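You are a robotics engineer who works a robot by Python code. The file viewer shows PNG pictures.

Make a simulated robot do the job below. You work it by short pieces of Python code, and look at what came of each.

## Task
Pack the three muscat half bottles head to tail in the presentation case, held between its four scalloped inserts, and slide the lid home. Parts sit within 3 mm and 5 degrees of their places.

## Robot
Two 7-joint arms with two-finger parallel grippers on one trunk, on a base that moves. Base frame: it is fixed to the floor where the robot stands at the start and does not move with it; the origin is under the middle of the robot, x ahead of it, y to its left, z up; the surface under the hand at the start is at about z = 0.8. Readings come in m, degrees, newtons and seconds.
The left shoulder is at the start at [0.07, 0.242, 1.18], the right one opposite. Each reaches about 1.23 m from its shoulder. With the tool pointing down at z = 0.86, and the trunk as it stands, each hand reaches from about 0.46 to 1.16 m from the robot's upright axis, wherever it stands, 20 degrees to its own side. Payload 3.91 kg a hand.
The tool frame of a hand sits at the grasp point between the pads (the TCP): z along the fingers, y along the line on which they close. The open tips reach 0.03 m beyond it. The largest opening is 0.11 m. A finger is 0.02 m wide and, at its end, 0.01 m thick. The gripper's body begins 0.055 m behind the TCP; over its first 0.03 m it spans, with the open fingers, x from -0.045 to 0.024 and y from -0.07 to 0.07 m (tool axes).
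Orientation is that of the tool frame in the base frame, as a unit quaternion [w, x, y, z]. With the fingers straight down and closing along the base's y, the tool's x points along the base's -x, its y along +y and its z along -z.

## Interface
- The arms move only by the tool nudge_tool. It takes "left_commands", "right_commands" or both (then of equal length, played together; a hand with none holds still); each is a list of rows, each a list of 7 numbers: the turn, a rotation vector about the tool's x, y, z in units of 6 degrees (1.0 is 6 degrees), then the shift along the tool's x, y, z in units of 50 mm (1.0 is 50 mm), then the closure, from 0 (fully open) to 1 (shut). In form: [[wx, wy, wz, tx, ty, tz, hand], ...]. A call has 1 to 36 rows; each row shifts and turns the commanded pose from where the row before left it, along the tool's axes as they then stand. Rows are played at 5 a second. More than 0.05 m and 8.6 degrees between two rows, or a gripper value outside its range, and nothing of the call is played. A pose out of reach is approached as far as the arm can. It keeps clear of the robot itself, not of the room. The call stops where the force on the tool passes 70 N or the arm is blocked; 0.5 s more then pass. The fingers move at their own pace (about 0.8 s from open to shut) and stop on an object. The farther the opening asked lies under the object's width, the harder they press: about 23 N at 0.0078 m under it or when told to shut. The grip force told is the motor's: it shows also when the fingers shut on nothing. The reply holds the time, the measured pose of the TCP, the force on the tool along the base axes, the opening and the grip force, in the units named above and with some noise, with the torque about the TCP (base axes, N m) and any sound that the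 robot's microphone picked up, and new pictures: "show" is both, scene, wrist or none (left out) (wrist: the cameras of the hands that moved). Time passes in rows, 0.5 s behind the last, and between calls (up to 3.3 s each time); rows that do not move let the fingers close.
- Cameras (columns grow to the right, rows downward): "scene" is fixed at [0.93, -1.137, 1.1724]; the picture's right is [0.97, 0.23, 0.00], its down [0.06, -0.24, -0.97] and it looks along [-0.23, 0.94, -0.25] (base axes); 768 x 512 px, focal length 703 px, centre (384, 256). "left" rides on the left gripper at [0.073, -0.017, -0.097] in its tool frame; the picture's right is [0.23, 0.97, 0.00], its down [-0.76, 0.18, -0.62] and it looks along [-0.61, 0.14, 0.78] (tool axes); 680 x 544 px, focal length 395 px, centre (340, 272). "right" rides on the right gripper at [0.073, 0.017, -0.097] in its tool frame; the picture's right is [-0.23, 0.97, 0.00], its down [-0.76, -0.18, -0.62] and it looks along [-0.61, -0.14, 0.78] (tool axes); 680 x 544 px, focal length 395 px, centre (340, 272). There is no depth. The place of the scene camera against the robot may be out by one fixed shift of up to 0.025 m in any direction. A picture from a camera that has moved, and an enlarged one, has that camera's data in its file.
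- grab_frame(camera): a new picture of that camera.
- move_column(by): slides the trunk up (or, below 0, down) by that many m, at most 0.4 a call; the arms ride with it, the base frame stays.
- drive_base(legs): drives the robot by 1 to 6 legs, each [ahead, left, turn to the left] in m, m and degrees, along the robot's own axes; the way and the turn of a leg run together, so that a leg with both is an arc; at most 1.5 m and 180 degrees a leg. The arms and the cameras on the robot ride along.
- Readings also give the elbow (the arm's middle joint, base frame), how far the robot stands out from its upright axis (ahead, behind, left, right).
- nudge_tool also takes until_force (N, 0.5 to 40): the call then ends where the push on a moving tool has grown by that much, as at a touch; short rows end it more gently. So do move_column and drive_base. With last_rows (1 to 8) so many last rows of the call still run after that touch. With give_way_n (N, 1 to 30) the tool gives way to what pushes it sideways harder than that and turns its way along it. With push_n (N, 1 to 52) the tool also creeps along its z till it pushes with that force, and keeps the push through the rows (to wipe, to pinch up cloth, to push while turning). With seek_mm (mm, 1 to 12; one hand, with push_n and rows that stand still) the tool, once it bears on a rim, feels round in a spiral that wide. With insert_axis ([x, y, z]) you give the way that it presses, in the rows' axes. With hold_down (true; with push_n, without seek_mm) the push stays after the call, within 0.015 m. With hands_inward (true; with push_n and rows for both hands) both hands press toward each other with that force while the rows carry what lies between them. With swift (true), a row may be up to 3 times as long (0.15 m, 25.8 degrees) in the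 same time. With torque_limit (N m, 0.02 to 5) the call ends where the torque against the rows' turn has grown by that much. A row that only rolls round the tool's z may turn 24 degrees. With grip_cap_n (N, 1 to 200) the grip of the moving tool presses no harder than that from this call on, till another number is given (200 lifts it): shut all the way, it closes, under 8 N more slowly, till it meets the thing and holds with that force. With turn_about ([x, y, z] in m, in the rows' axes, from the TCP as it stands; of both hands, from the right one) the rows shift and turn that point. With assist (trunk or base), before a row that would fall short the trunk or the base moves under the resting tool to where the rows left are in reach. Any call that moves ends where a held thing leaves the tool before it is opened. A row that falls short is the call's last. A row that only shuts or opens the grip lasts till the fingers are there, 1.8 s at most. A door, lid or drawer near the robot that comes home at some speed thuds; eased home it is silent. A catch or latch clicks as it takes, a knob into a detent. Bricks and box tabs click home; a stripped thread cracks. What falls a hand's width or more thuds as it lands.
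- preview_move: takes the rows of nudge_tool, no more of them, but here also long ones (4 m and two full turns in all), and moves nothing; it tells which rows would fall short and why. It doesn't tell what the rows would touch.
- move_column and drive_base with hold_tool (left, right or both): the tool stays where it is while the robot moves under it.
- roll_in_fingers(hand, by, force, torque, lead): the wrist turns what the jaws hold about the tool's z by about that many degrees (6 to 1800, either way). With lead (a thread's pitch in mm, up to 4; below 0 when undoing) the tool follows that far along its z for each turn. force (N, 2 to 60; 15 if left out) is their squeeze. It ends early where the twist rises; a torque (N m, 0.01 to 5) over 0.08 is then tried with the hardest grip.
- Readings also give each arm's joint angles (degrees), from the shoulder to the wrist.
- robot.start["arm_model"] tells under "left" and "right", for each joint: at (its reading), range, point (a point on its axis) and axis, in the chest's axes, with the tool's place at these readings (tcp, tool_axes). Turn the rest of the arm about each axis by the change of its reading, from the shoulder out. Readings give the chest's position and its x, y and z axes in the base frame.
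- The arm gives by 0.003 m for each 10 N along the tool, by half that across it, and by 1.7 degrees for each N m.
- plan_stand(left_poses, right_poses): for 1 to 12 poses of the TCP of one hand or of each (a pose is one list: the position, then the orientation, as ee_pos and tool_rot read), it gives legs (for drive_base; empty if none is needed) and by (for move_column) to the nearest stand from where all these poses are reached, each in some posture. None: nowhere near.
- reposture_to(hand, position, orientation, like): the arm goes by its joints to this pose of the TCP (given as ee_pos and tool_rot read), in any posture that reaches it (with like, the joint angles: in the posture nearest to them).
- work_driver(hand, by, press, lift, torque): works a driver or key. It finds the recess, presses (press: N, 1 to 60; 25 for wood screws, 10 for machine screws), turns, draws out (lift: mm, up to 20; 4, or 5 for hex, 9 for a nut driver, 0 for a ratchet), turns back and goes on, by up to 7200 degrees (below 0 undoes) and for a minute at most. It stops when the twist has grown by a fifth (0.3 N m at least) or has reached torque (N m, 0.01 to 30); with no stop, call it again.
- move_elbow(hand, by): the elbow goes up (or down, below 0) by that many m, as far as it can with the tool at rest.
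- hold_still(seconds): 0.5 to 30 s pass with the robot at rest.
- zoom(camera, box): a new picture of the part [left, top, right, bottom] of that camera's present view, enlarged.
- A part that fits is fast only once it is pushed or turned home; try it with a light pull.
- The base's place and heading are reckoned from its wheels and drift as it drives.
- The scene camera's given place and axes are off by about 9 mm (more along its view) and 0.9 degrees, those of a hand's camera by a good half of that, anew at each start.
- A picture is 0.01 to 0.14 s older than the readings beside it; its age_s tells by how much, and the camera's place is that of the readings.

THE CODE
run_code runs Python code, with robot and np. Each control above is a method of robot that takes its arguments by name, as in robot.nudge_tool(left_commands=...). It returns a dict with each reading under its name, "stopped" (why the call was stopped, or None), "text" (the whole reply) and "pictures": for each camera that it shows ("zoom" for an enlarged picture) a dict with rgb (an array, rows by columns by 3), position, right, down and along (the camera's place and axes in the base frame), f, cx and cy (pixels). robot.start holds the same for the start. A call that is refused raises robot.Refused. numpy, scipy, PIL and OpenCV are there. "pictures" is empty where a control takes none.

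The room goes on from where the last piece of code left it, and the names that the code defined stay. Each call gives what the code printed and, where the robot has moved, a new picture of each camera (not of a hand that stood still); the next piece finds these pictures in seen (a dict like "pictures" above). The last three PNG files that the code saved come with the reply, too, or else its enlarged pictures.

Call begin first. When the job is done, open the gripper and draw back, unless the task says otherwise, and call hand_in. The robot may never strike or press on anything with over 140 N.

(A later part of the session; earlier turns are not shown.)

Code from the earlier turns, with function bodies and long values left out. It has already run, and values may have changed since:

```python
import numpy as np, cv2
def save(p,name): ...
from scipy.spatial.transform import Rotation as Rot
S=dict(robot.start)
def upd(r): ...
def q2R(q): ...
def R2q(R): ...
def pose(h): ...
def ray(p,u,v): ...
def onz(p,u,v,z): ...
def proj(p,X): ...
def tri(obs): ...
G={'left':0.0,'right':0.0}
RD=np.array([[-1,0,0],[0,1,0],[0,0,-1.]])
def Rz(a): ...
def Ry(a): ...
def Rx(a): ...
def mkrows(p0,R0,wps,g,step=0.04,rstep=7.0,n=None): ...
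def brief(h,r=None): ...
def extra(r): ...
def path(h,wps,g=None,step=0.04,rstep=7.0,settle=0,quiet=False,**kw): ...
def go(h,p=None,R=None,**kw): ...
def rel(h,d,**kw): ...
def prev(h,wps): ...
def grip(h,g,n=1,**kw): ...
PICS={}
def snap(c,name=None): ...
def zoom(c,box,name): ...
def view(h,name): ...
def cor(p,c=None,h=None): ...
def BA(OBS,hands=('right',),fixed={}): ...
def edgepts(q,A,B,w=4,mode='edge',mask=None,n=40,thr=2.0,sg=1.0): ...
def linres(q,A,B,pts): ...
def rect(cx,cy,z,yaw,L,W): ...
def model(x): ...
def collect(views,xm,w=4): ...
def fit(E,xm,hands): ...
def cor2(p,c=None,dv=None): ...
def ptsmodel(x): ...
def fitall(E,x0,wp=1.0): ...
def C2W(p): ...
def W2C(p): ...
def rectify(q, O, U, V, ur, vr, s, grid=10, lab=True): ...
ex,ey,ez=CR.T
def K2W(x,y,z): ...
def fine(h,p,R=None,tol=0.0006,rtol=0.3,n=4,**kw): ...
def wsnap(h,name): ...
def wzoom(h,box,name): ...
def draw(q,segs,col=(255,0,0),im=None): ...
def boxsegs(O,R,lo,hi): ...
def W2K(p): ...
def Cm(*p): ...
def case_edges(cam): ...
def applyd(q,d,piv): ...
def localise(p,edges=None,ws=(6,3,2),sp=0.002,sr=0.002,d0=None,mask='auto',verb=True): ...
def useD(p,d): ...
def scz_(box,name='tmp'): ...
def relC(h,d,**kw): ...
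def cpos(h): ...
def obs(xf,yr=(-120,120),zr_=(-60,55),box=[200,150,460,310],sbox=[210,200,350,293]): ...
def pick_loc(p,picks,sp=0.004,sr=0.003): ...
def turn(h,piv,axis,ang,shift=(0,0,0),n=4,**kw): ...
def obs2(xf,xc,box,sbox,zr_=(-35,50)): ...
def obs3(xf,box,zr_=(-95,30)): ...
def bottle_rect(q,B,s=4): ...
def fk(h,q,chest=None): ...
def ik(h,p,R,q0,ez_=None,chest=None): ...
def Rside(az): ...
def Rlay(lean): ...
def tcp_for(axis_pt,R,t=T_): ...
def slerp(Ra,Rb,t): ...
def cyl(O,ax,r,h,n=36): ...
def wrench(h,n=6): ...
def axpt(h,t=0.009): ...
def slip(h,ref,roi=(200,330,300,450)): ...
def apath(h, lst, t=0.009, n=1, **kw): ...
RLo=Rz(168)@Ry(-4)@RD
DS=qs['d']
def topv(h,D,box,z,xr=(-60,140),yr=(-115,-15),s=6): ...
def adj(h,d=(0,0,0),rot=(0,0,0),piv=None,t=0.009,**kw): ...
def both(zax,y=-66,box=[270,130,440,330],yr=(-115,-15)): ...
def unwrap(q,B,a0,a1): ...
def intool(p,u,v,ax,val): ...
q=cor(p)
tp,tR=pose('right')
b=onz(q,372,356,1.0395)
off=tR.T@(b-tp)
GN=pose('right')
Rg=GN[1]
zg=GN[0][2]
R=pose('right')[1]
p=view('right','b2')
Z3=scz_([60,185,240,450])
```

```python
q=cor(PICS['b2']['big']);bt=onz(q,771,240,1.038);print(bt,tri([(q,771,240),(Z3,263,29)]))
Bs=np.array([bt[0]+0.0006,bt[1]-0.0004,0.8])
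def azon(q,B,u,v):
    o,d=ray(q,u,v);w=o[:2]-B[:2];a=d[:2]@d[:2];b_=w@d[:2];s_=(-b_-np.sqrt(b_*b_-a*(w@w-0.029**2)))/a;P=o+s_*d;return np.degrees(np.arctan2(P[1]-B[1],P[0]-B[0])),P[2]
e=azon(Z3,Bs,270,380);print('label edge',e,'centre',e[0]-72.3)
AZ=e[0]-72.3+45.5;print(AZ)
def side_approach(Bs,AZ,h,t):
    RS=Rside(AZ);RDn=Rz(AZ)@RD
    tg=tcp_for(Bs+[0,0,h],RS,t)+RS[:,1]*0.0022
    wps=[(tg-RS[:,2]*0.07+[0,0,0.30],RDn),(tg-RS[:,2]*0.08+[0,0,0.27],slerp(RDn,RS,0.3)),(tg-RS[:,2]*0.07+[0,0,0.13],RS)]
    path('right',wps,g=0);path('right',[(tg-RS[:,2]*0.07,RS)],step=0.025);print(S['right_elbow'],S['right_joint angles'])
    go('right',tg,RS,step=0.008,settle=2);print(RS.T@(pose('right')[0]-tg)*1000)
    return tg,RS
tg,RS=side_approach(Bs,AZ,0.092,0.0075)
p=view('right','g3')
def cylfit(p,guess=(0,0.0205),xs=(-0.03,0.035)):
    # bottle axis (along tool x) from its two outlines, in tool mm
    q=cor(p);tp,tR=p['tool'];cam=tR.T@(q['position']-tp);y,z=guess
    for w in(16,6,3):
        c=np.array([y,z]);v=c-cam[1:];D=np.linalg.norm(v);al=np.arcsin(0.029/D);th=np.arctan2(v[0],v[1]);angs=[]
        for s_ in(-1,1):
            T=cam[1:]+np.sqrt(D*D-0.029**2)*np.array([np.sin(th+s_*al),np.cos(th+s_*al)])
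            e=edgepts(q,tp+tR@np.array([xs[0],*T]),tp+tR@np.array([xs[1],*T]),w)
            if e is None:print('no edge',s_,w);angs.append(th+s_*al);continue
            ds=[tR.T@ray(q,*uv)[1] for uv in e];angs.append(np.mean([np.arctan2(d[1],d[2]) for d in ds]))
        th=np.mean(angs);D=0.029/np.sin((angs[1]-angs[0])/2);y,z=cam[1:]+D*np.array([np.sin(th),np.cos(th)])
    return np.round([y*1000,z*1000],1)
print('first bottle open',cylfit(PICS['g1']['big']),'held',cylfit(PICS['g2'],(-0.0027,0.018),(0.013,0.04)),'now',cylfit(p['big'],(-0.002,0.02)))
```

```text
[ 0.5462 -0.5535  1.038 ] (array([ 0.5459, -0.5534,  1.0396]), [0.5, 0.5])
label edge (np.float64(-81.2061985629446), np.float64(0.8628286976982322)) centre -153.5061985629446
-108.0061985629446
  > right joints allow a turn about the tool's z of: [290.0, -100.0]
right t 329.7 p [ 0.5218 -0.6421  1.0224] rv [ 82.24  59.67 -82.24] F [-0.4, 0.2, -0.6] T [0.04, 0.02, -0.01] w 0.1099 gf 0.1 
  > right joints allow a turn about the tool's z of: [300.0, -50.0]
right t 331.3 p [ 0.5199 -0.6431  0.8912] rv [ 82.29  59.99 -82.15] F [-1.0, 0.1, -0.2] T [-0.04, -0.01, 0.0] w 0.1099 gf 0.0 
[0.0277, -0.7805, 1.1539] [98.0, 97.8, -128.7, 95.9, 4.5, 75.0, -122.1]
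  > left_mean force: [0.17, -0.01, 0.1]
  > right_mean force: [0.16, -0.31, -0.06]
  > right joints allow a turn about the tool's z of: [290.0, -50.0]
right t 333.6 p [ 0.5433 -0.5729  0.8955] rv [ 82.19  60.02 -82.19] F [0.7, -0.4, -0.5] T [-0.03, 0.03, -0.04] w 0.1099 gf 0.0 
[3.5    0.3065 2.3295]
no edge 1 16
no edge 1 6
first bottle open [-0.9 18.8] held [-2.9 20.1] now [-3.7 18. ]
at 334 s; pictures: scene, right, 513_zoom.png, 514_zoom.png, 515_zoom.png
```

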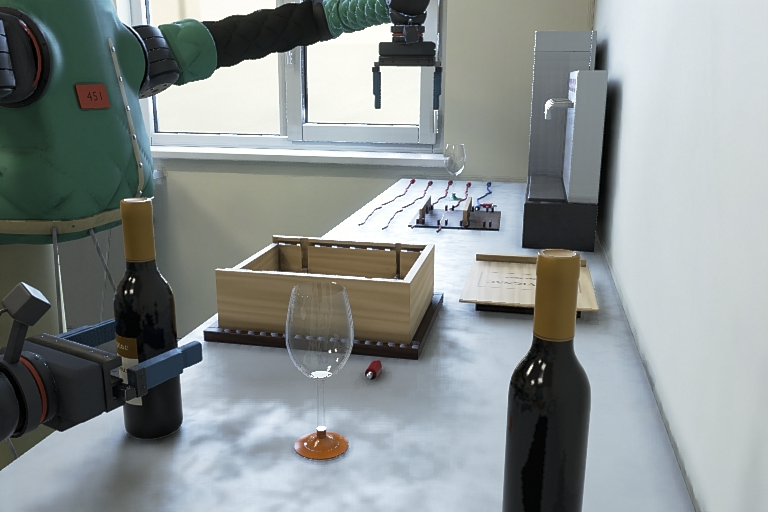

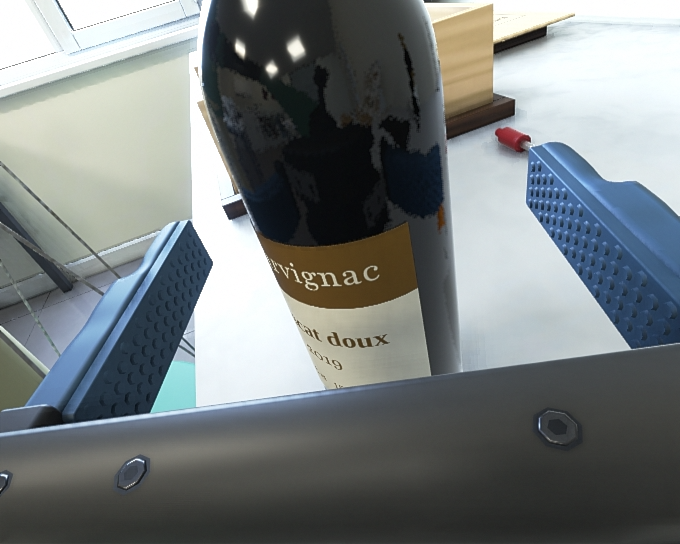

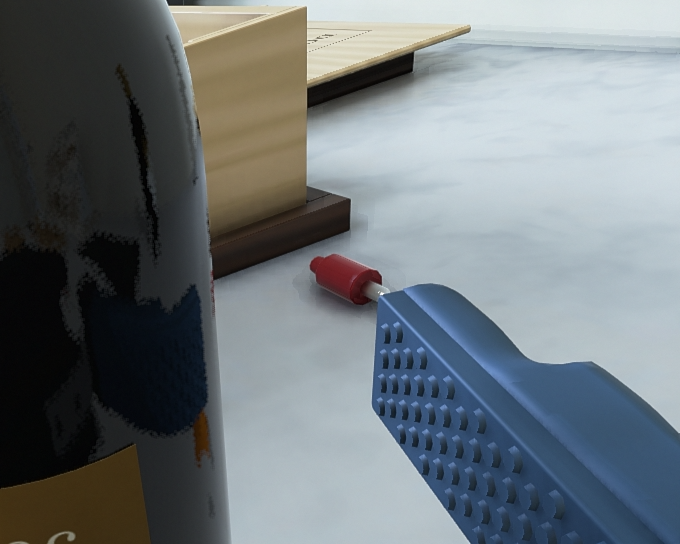

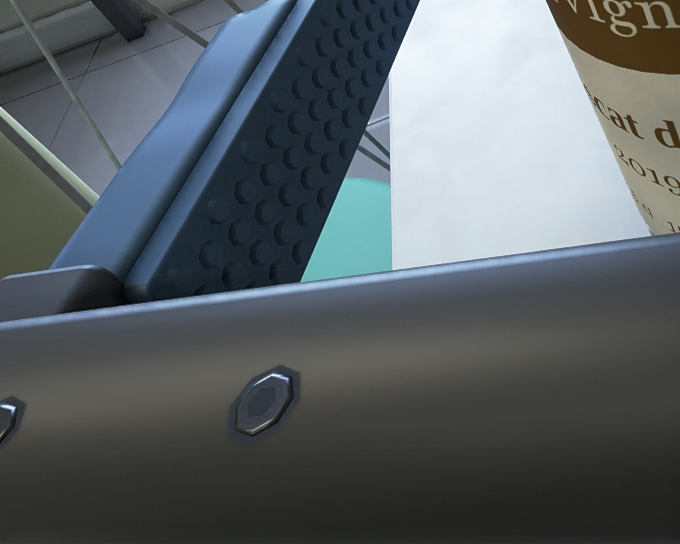

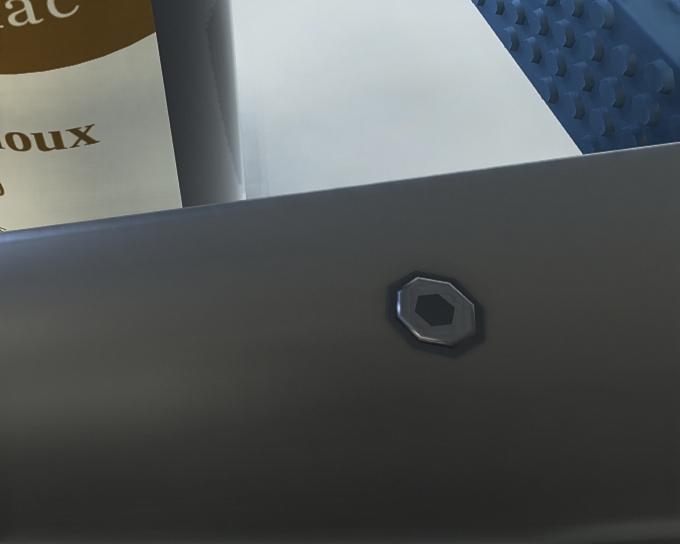

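```python
rel('right',RS@np.array([0,-0.0007,-0.0025]),step=0.002,settle=1)
p=view('right','g3');print(cylfit(p['big'],(-0.003,0.0205)))
grip('right',0.42,n=2);grip('right',1.0,n=5)
rel('right',[0,0,0.015],step=0.004)
F,T=wrench('right',8);print('lever',(pose('right')[1].T@T)[1]/6.95)
p=wsnap('right','g4');save(np.hstack([PICS['g2']['rgb'][:420,150:530],p['rgb'][:420,150:530]]),'a.png')
```

```text
> right joints allow a turn about the tool's z of: [300.0, -50.0]
right t 335.0 p [ 0.5423 -0.5741  0.8939] rv [ 82.15  59.85 -82.15] F [0.4, -0.1, 0.1] T [-0.01, -0.02, -0.01] w 0.1099 gf 0.0 
[-2.3 19.8]
  > left_mean force: [-0.07, 0.03, -0.07]
  > right_mean force: [-0.07, 0.11, -0.02]
  > right joints allow a turn about the tool's z of: [300.0, -50.0]
right t 336.7 p [ 0.5424 -0.5743  0.8942] rv [ 82.55  59.93 -82.55] F [0.1, -0.1, 0.3] T [0.01, 0.01, 0.0] w 0.0641 gf 0.0 
  > left_mean force: [0.09, -0.07, 0.17]
  > right_mean force: [0.32, 0.33, -0.06]
  > right joints allow a turn about the tool's z of: [300.0, -50.0]
right t 338.1 p [ 0.5424 -0.5745  0.8944] rv [ 82.39  59.78 -82.82] F [0.6, 1.4, 0.3] T [0.11, 0.04, -0.03] w 0.0573 gf 22.5 
  > right joints allow a turn about the tool's z of: [290.0, -50.0]
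right t 339.2 p [ 0.5422 -0.5743  0.9081] rv [ 82.39  59.63 -82.68] F [-0.1, -0.2, -7.1] T [-0.14, 0.04, 0.01] w 0.0573 gf 23.1 
Ftool [-7.1   0.12  0.26] Ttool [ 0.006 -0.142 -0.006]
lever -0.0203668062696737
at 343 s; pictures: scene, right, a.png
```

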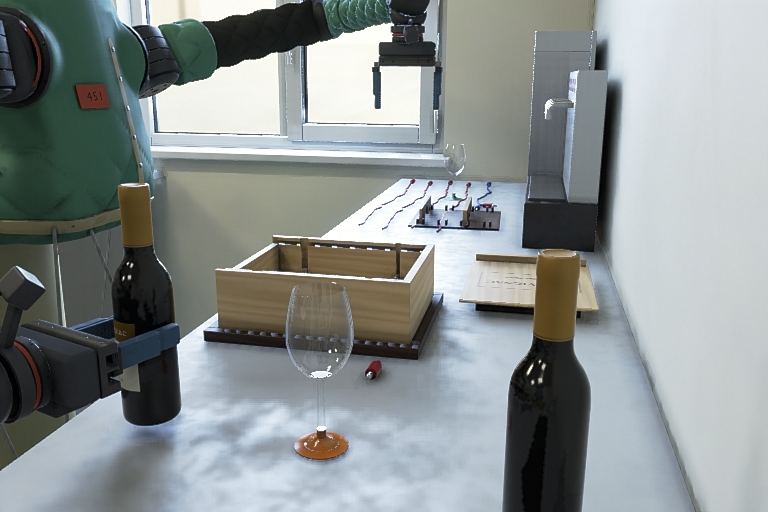

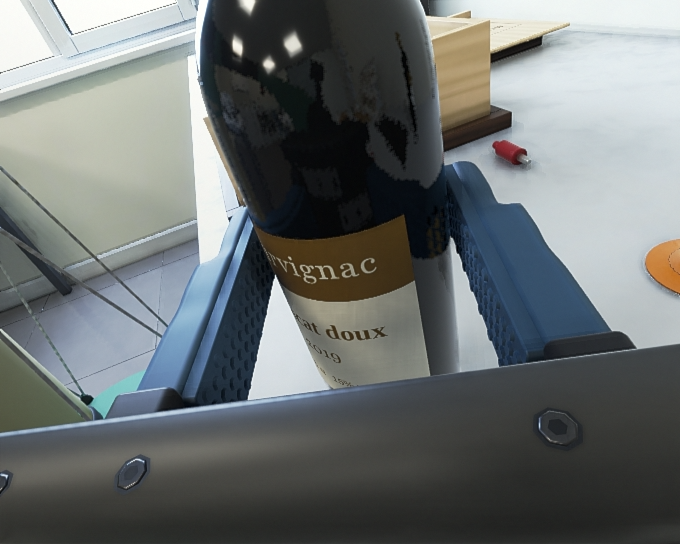

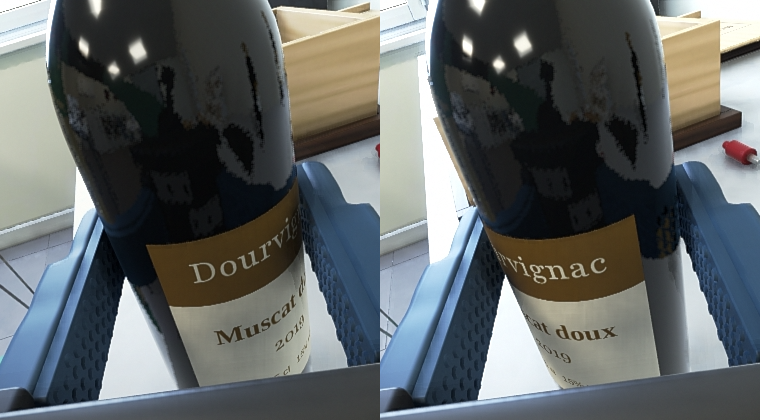

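```python
TT=0.0083
def axpt(h,t=None): p,R=pose(h);return p+R@np.array([0,-0.0028,0.029-(TT if t is None else t)])
def tcp_for(a,R,t=None): return a-R@np.array([0,-0.0028,0.029-(TT if t is None else t)])
rel('right',[0,0,0.01])
R=pose('right')[1];ax=R[:,1]
turn('right',axpt('right'),ax,-90 if (Rot.from_rotvec(-ax*0.1).apply(R[:,2])[2]<R[2,2]) else 90,n=22,quiet=True)
wrench('right',3);slip('right','g4',(245,365,310,400))
A0=axpt('right');Rn=pose('right')[1];RL=Rlay(-46);HG=93.5
wps=apath('right',[(A0+[0,0,0.14],Rn),(Cm(-26,-60,130),Rlay(0)),(Cm(HG-120,66,100),RL),(Cm(HG-120,66,60),RL)],t=TT)
prev('right',wps+[(tcp_for(Cm(HG-120,66,-51),RL),RL)])
path('right',wps,step=0.025,rstep=6.1);print(S['right_elbow'],S['right_joint angles']);slip('right','g4',(245,365,310,400))
lw=[([0.74,0.15,1.14],Rz(130)@RD),([0.84,0.0,1.14],RLo),([0.80,-0.12,1.09],RLo)]
path('left',lw);print(S['left_elbow'],S['left_joint angles'])
p=view('left','p2');save(p['big'],'a.png')
```

```text
> right joints allow a turn about the tool's z of: [290.0, -50.0]
right t 344.0 p [ 0.5425 -0.5754  0.9189] rv [ 82.39  59.63 -82.68] F [-0.2, 0.7, -8.2] T [-0.11, 0.04, -0.04] w 0.0573 gf 23.2 
Ftool [0.06 0.06 6.8 ] Ttool [ 0.008  0.015 -0.01 ]
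slip px 0 0 0.95
every row is in reach
  > right joints allow a turn about the tool's z of: [120.0, -220.0]
right t 357.5 p [ 0.6    -0.1388  0.9687] rv [  -0.72   69.18 -164.81] F [0.3, 0.7, -6.8] T [-0.13, -0.02, 0.0] w 0.0573 gf 23.3 
[0.3403, -0.7074, 1.1165] [75.1, 62.9, -82.1, 127.1, -73.8, 50.3, 53.1]
slip px 0 0 0.91
  > left joints allow a turn about the tool's z of: [230.0, -140.0]
left t 362.0 p [ 0.8013 -0.1206  1.0903] rv [  5.58  -0.84 167.97] F [0.6, -0.2, -1.0] T [0.01, -0.01, 0.02] w 0.1101 gf 0.2 
[0.5736, 0.3177, 1.3678] [111.5, 12.1, -108.3, 84.4, -64.8, 81.4, 54.3]
at 362 s; pictures: scene, right, left, a.png
```

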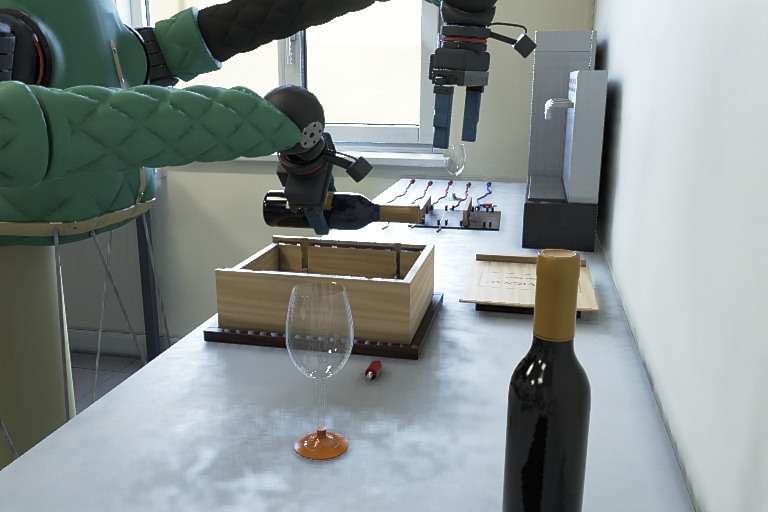

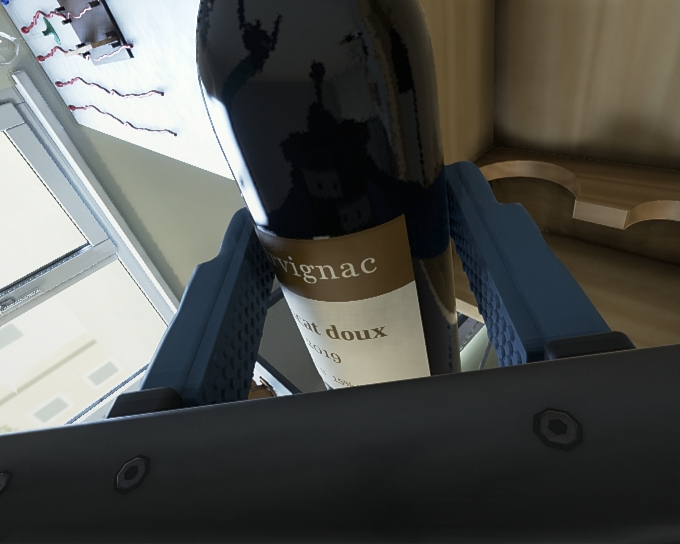

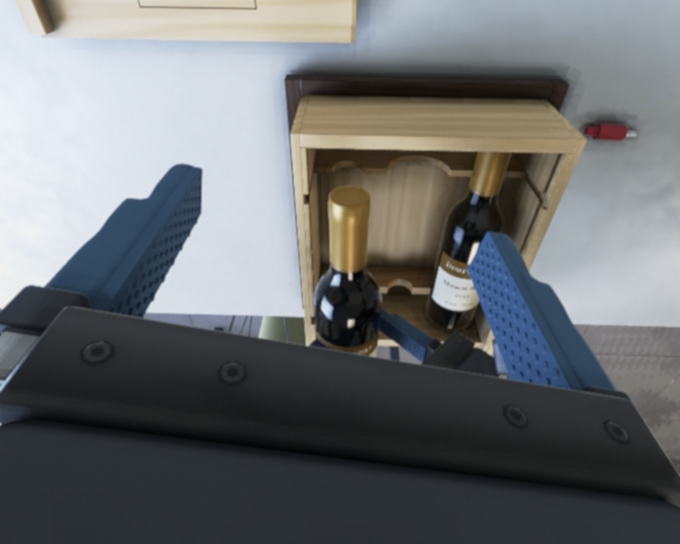

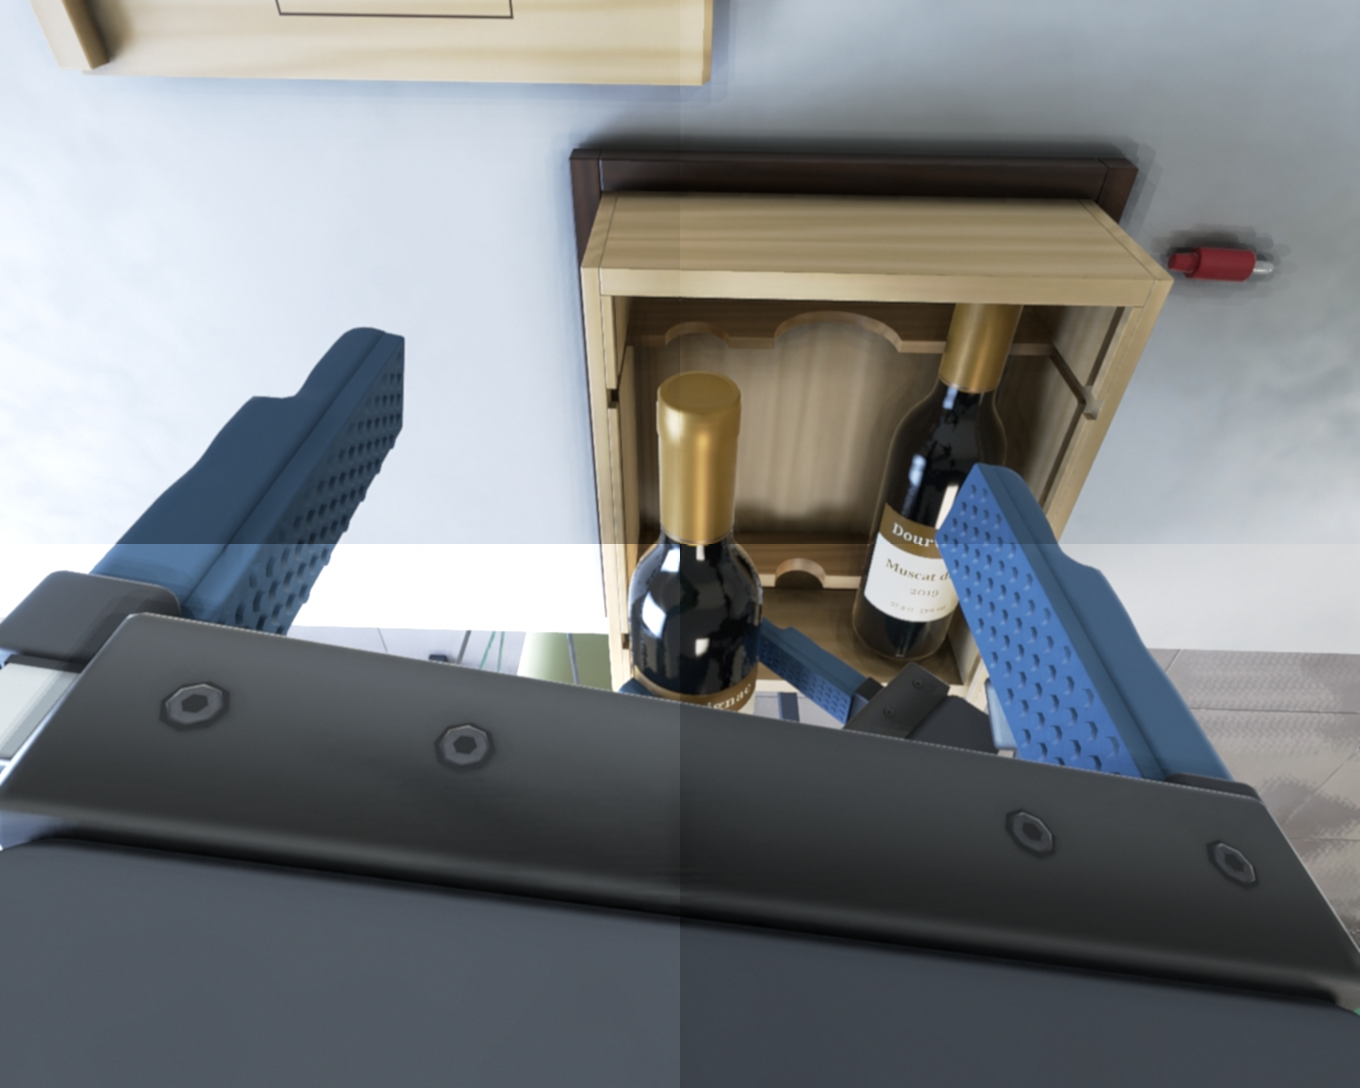

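```python
r=adj('right',(0,0,-25),t=TT,step=0.004,until_force=4)
p=view('left','p2')
d0=pick_loc(p['big'],[((582,265),Cm(135.3,111.3,0)),((1172,280),Cm(135.3,-111.3,0))],sp=0.002,sr=0.001)
q=localise(p['big'],ws=(4,2),d0=d0,sp=0.003,sr=0.002);DL=q['d']
save(draw(q,case_edges(q['position']))[150:720,560:1200],'c.png')
zs0=robot.zoom(camera='scene',box=[190,190,460,370])['pictures']['zoom'];zs0['hand']='scene'
qs=localise(zs0,sp=0.005,sr=0.005,d0=DS,ws=(3,2));DS=qs['d']
def both(zax,y,box=[270,130,440,350],yr=(15,115),zr=(-10,75)):
    qs=scz_([220,170,460,330]);a=rectify(qs,Cm(0,y,0),ex,ez,(-140,140),zr,5)
    b=topv('left',DL,box,zax,(-140,140),yr,5);save(np.vstack([a,b]),'a.png')
both(35,66);print(W2C(axpt('right'))*1000)
```

```text
> right joints allow a turn about the tool's z of: [120.0, -220.0]
right t 364.2 p [ 0.6018 -0.14    0.944 ] rv [  -1.07   69.74 -164.69] F [0.4, 0.0, -6.0] T [-0.07, -0.01, 0.02] w 0.0573 gf 23.3 
[-0.   1.6  0.1 -1.5 -0.6 -0.2  0.4  0.3  0.1  0.9] [-0.0011 -0.0004  0.0007  0.0003  0.0001  0.0009]
loc 13 edges med 0.3914047445040863 d [-1.1 -0.5 -1. ] [0.05 0.02 0.03]
loc 12 edges med 0.1637439088978594 d [ 1.3 -1.4  0.3] [-0.03  0.12  0.07]
[-29.0497  67.2903  32.399 ]
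at 365 s; pictures: scene, right, c.png, a.png
```

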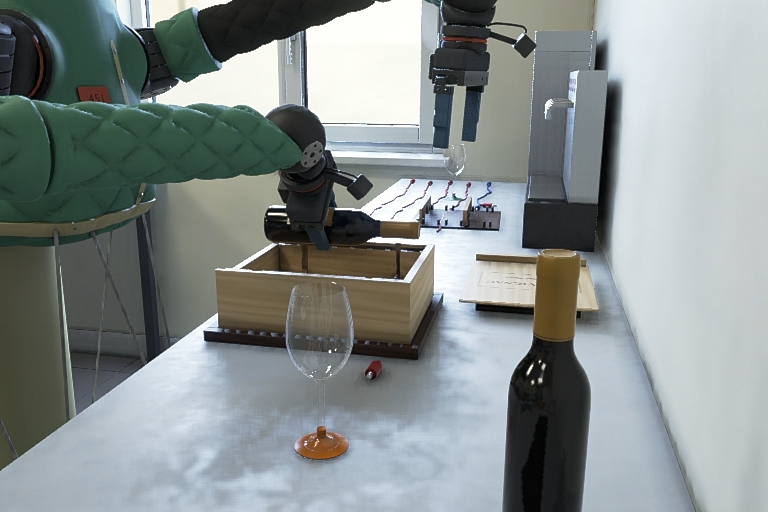

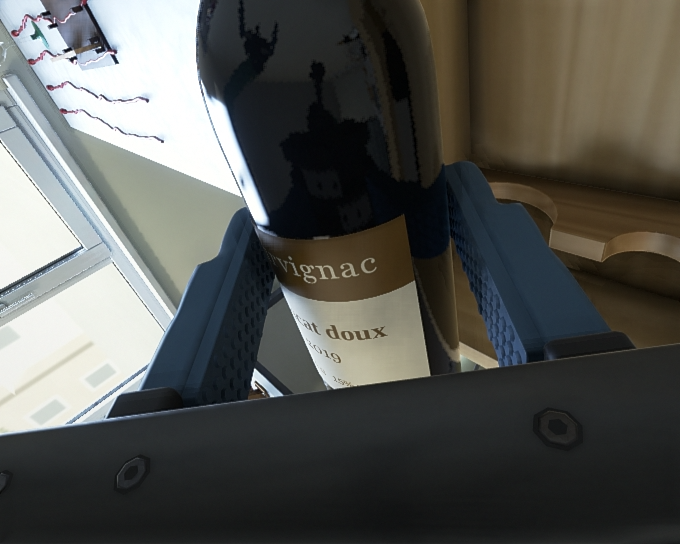

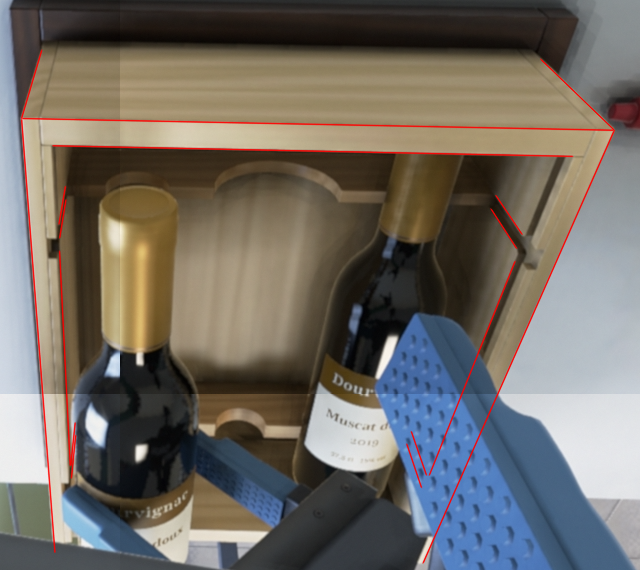

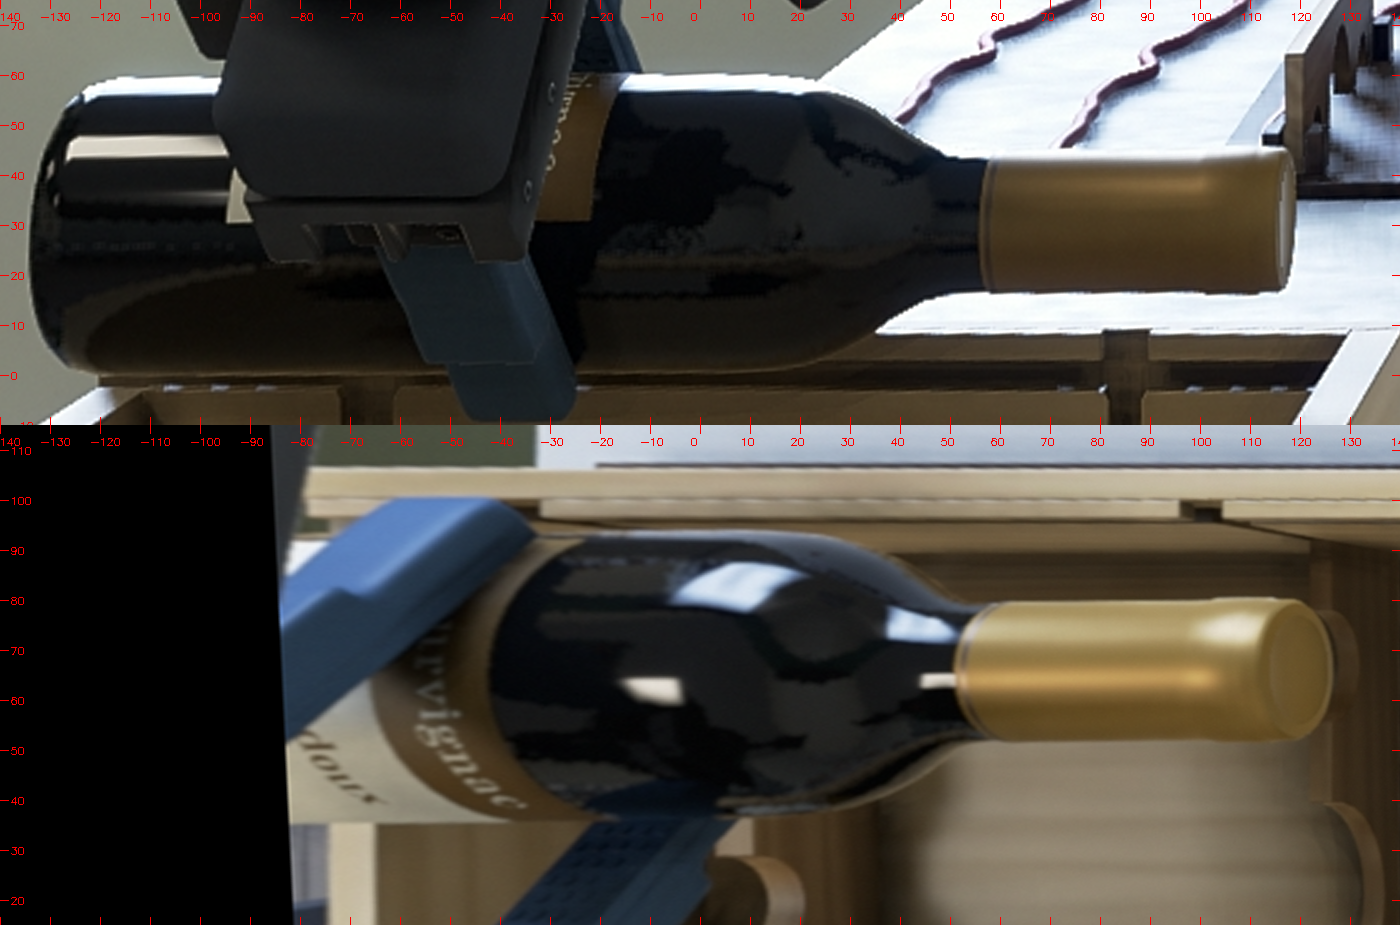

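```python
adj('right',(2.2,0.7,-3),(0,0.2,-0.6),t=TT,step=0.0015,rstep=0.5)
r=adj('right',(0,0,-22),t=TT,step=0.003,until_force=4)
both(5.5,66,zr=(-20,50));print(W2C(axpt('right'))*1000)
```

```text
> right joints allow a turn about the tool's z of: [120.0, -220.0]
right t 365.5 p [ 0.6035 -0.1402  0.9389] rv [  -0.72   69.72 -165.08] F [0.7, -0.8, -6.6] T [-0.14, 0.0, 0.0] w 0.0573 gf 23.1 
  > right joints allow a turn about the tool's z of: [120.0, -220.0]
right t 367.5 p [ 0.6047 -0.1395  0.9188] rv [  -0.72   69.68 -164.97] F [0.5, -0.2, -6.8] T [-0.09, 0.02, 0.0] w 0.0573 gf 23.7 
[-25.9265  67.8201   7.0675]
at 368 s; pictures: scene, right, a.png
```

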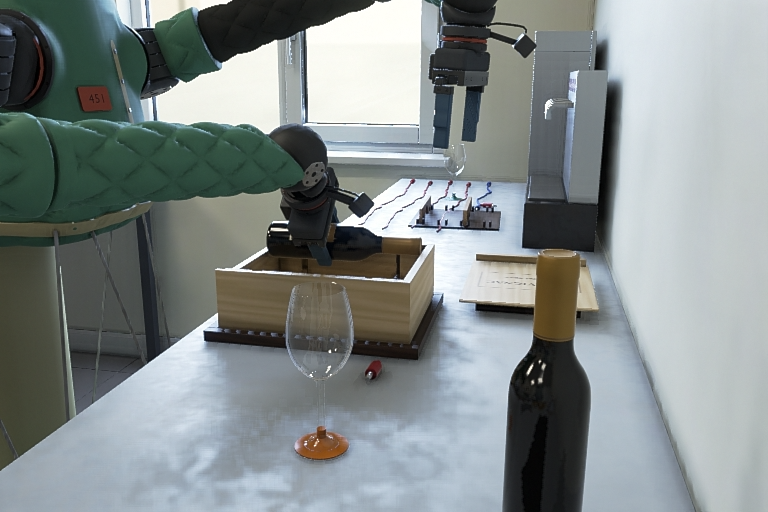

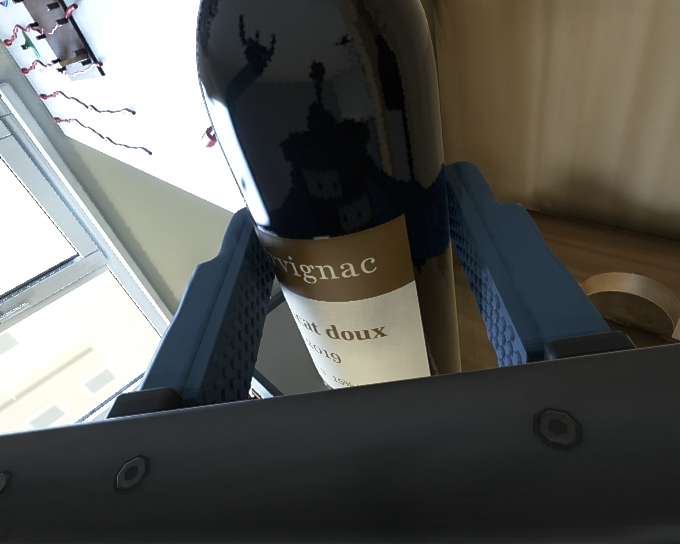

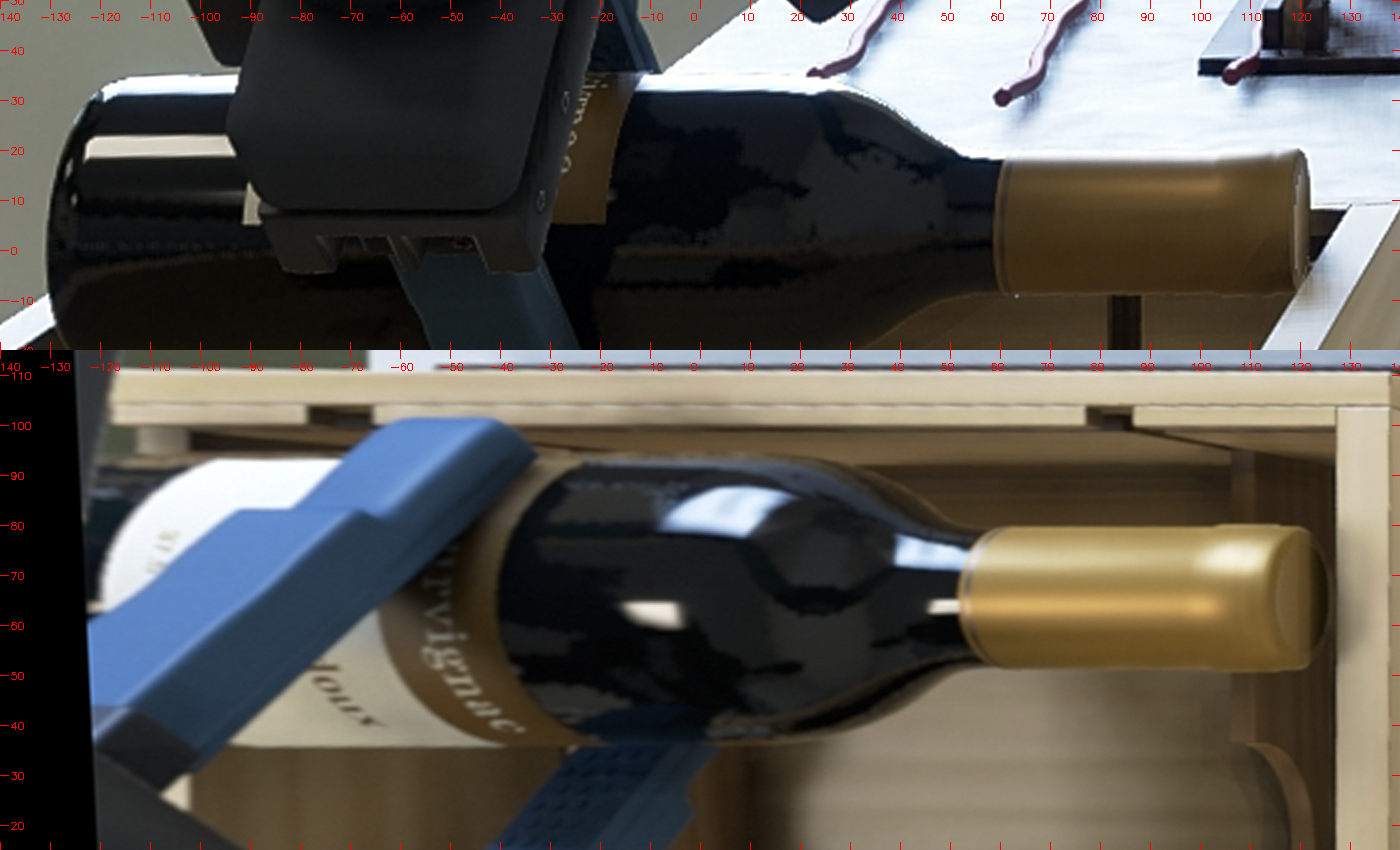

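```python
r=adj('right',(-0.2,0.5,-42),(0,0,-0.15),t=TT,step=0.003,until_force=4)
save(topv('left',DL,[270,120,540,350],-36.5,(-140,140),(-115,115),4),'a.png');print(W2C(axpt('right'))*1000,S['right_elbow'])
```

```text
> right joints allow a turn about the tool's z of: [120.0, -220.0]
right t 370.9 p [ 0.6033 -0.1405  0.8764] rv [  -0.54   69.84 -165.77] F [-0.2, 0.4, -6.9] T [-0.11, -0.02, -0.02] w 0.0573 gf 23.1 
[-27.1577  66.8191 -35.3633] [0.3413, -0.6978, 1.0805]
at 371 s; pictures: scene, right, a.png
```

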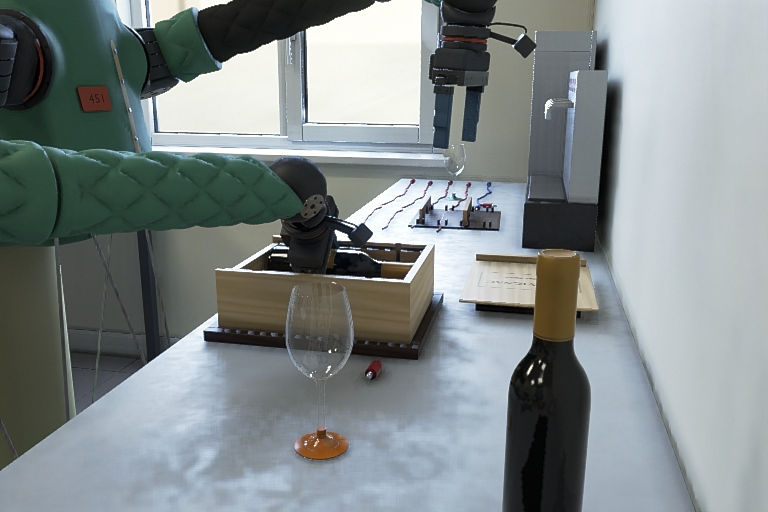

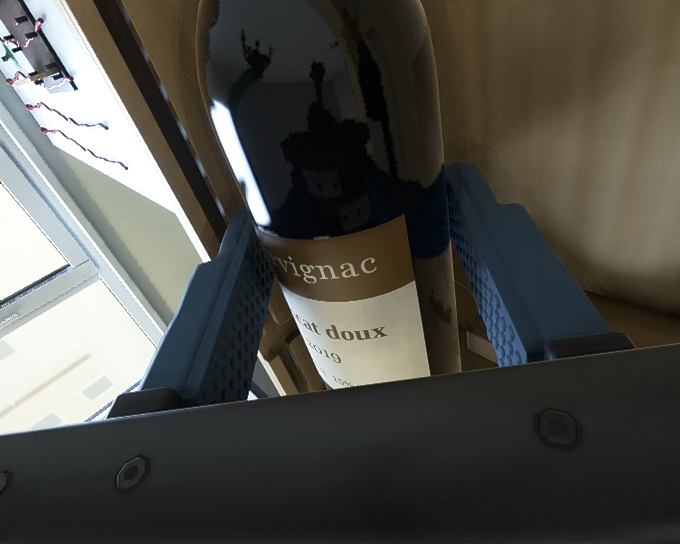

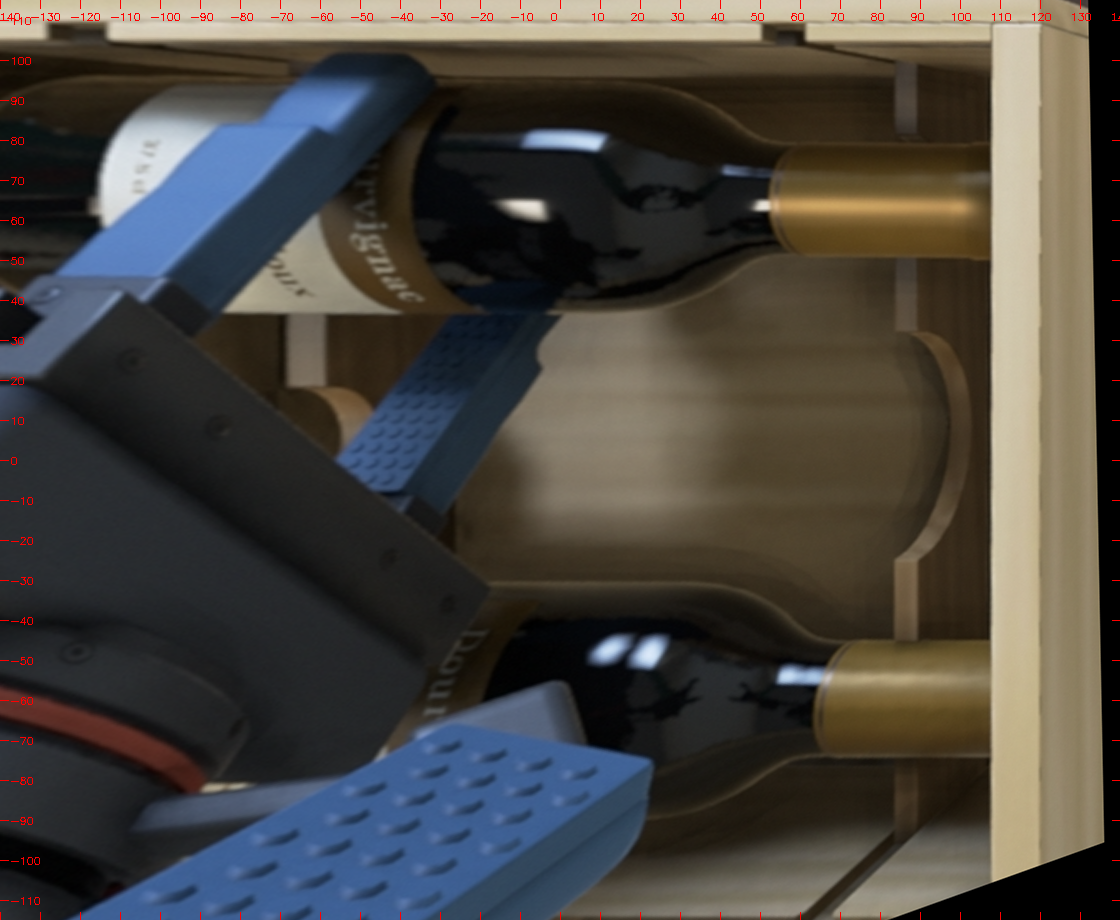

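```python
r=adj('right',(0.4,0.4,-5),(0,0,0.25),t=TT,step=0.0015,until_force=5)
if not r['stopped']: r=adj('right',(0,0,-14),t=TT,step=0.0015,until_force=6)
wrench('right',3);print(W2C(axpt('right'))*1000);slip('right','g4',(245,365,310,400))
save(topv('left',DL,[270,120,540,350],-51.3,(-140,140),(-115,115),4),'a.png')
```

```text
> right joints allow a turn about the tool's z of: [160.0, -220.0]
right t 372.0 p [ 0.6043 -0.1381  0.8735] rv [  -0.54   69.84 -165.77] F [0.4, -0.7, -8.2] T [-0.08, -0.02, -0.01] w 0.0573 gf 23.1 
  > right joints allow a turn about the tool's z of: [170.0, -220.0]
  > stopped in row 10 (right hand): the force on the tool changed by as much as was asked; the commanded pose now lies on the row's line, as far along as the tool got
right t 374.5 p [ 0.603  -0.1392  0.862 ] rv [  -0.54   70.01 -165.33] F [-0.6, 2.8, -4.2] T [0.03, 0.03, 0.04] w 0.0573 gf 22.2 STOP:stopped in row 10 (right hand): the force on the tool changed by as much as was asked; the commanded pose now lies on the row's line, as far along as the tool got
Ftool [-1.23  1.73  4.4 ] Ttool [-0.044 -0.062 -0.055]
[-27.5428  67.7473 -49.5322]
slip px 0 0 0.92
at 376 s; pictures: scene, right, a.png
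```

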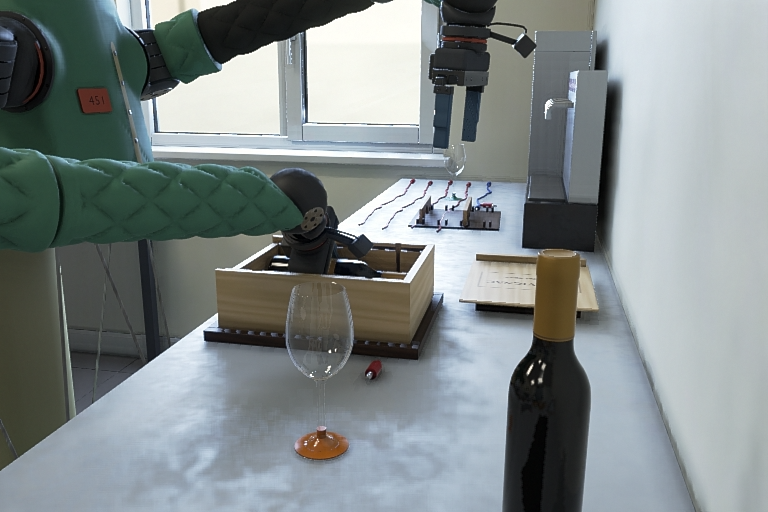

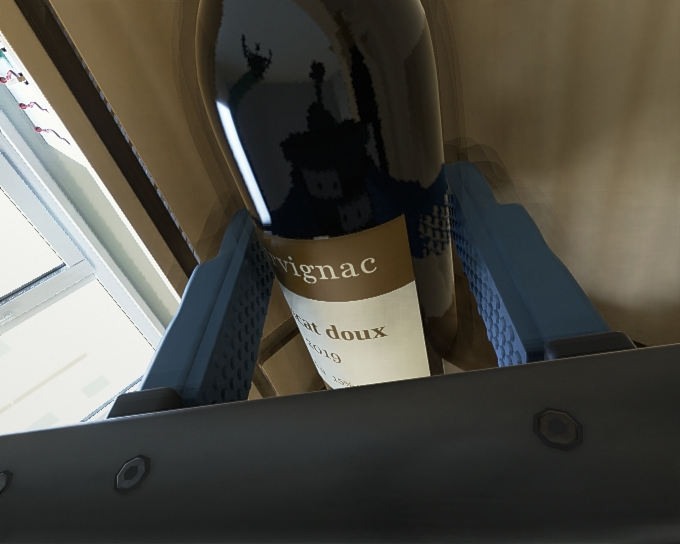

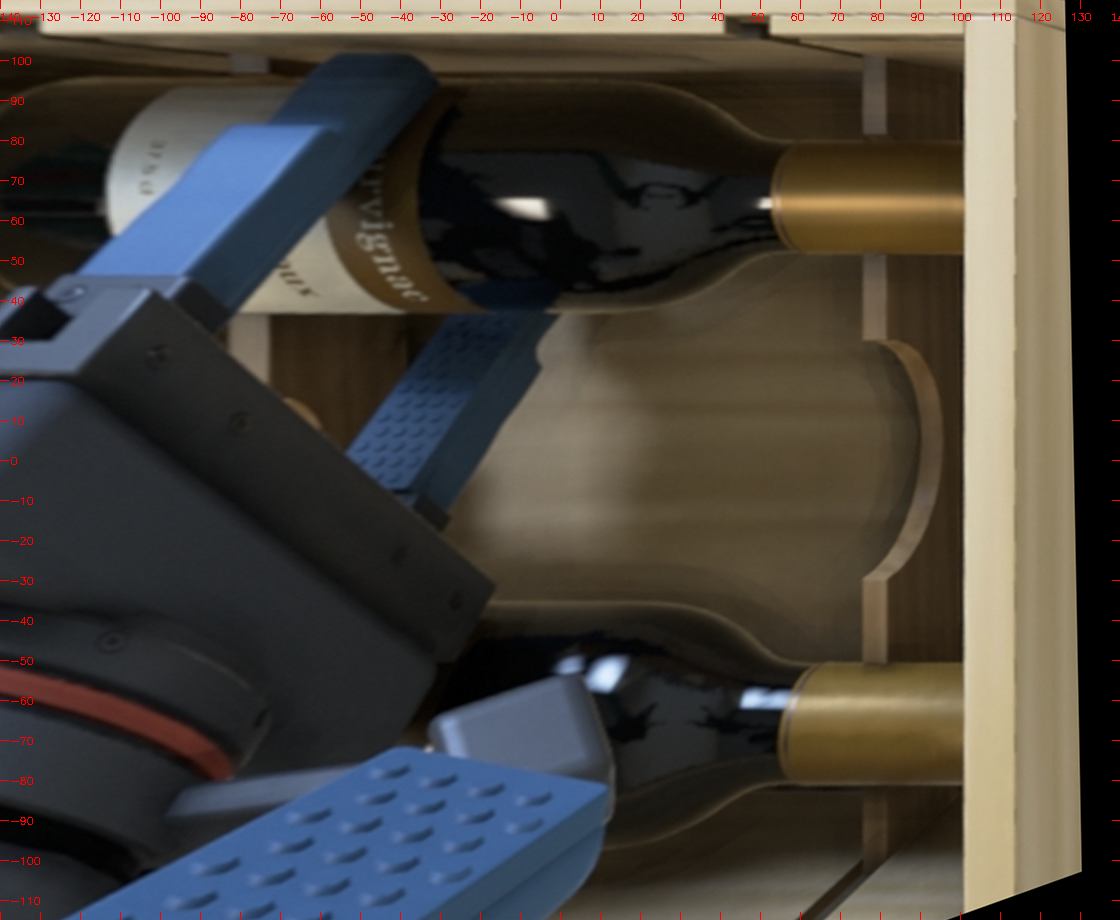

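```python
adj('right',(0.8,0.5,-1.0),t=TT,step=0.001);wrench('right',2)
R=pose('right')[1]
G['right']=1-0.0635/0.11
r=upd(robot.nudge_tool(right_commands=[[0,0,0,0,-0.02,0,G['right']],[0,0,0,0,-0.012,0,G['right']],[0,0,0,0,0,0,G['right']],[0,0,0,0,0,0,G['right']]]));brief('right',r);wrench('right',2)
save(topv('left',DL,[270,120,540,350],-51.3,(-140,140),(-115,115),4),'a.png')
```

```text
> right joints allow a turn about the tool's z of: [170.0, -220.0]
right t 376.6 p [ 0.6051 -0.1393  0.8616] rv [  -0.72   69.86 -165.39] F [0.1, 2.1, -3.9] T [-0.07, 0.05, 0.0] w 0.0573 gf 22.8 
Ftool [-1.28  1.77  2.85] Ttool [-0.045 -0.035  0.008]
right t 378.5 p [ 0.6052 -0.1397  0.8611] rv [  -0.72   69.68 -165.59] F [-0.5, -4.6, -4.8] T [-0.17, 0.04, -0.04] w 0.0623 gf 0.0 
Ftool [-0.26  5.09 -0.2 ] Ttool [-0.145 -0.014  0.009]
at 380 s; pictures: scene, right, a.png
```

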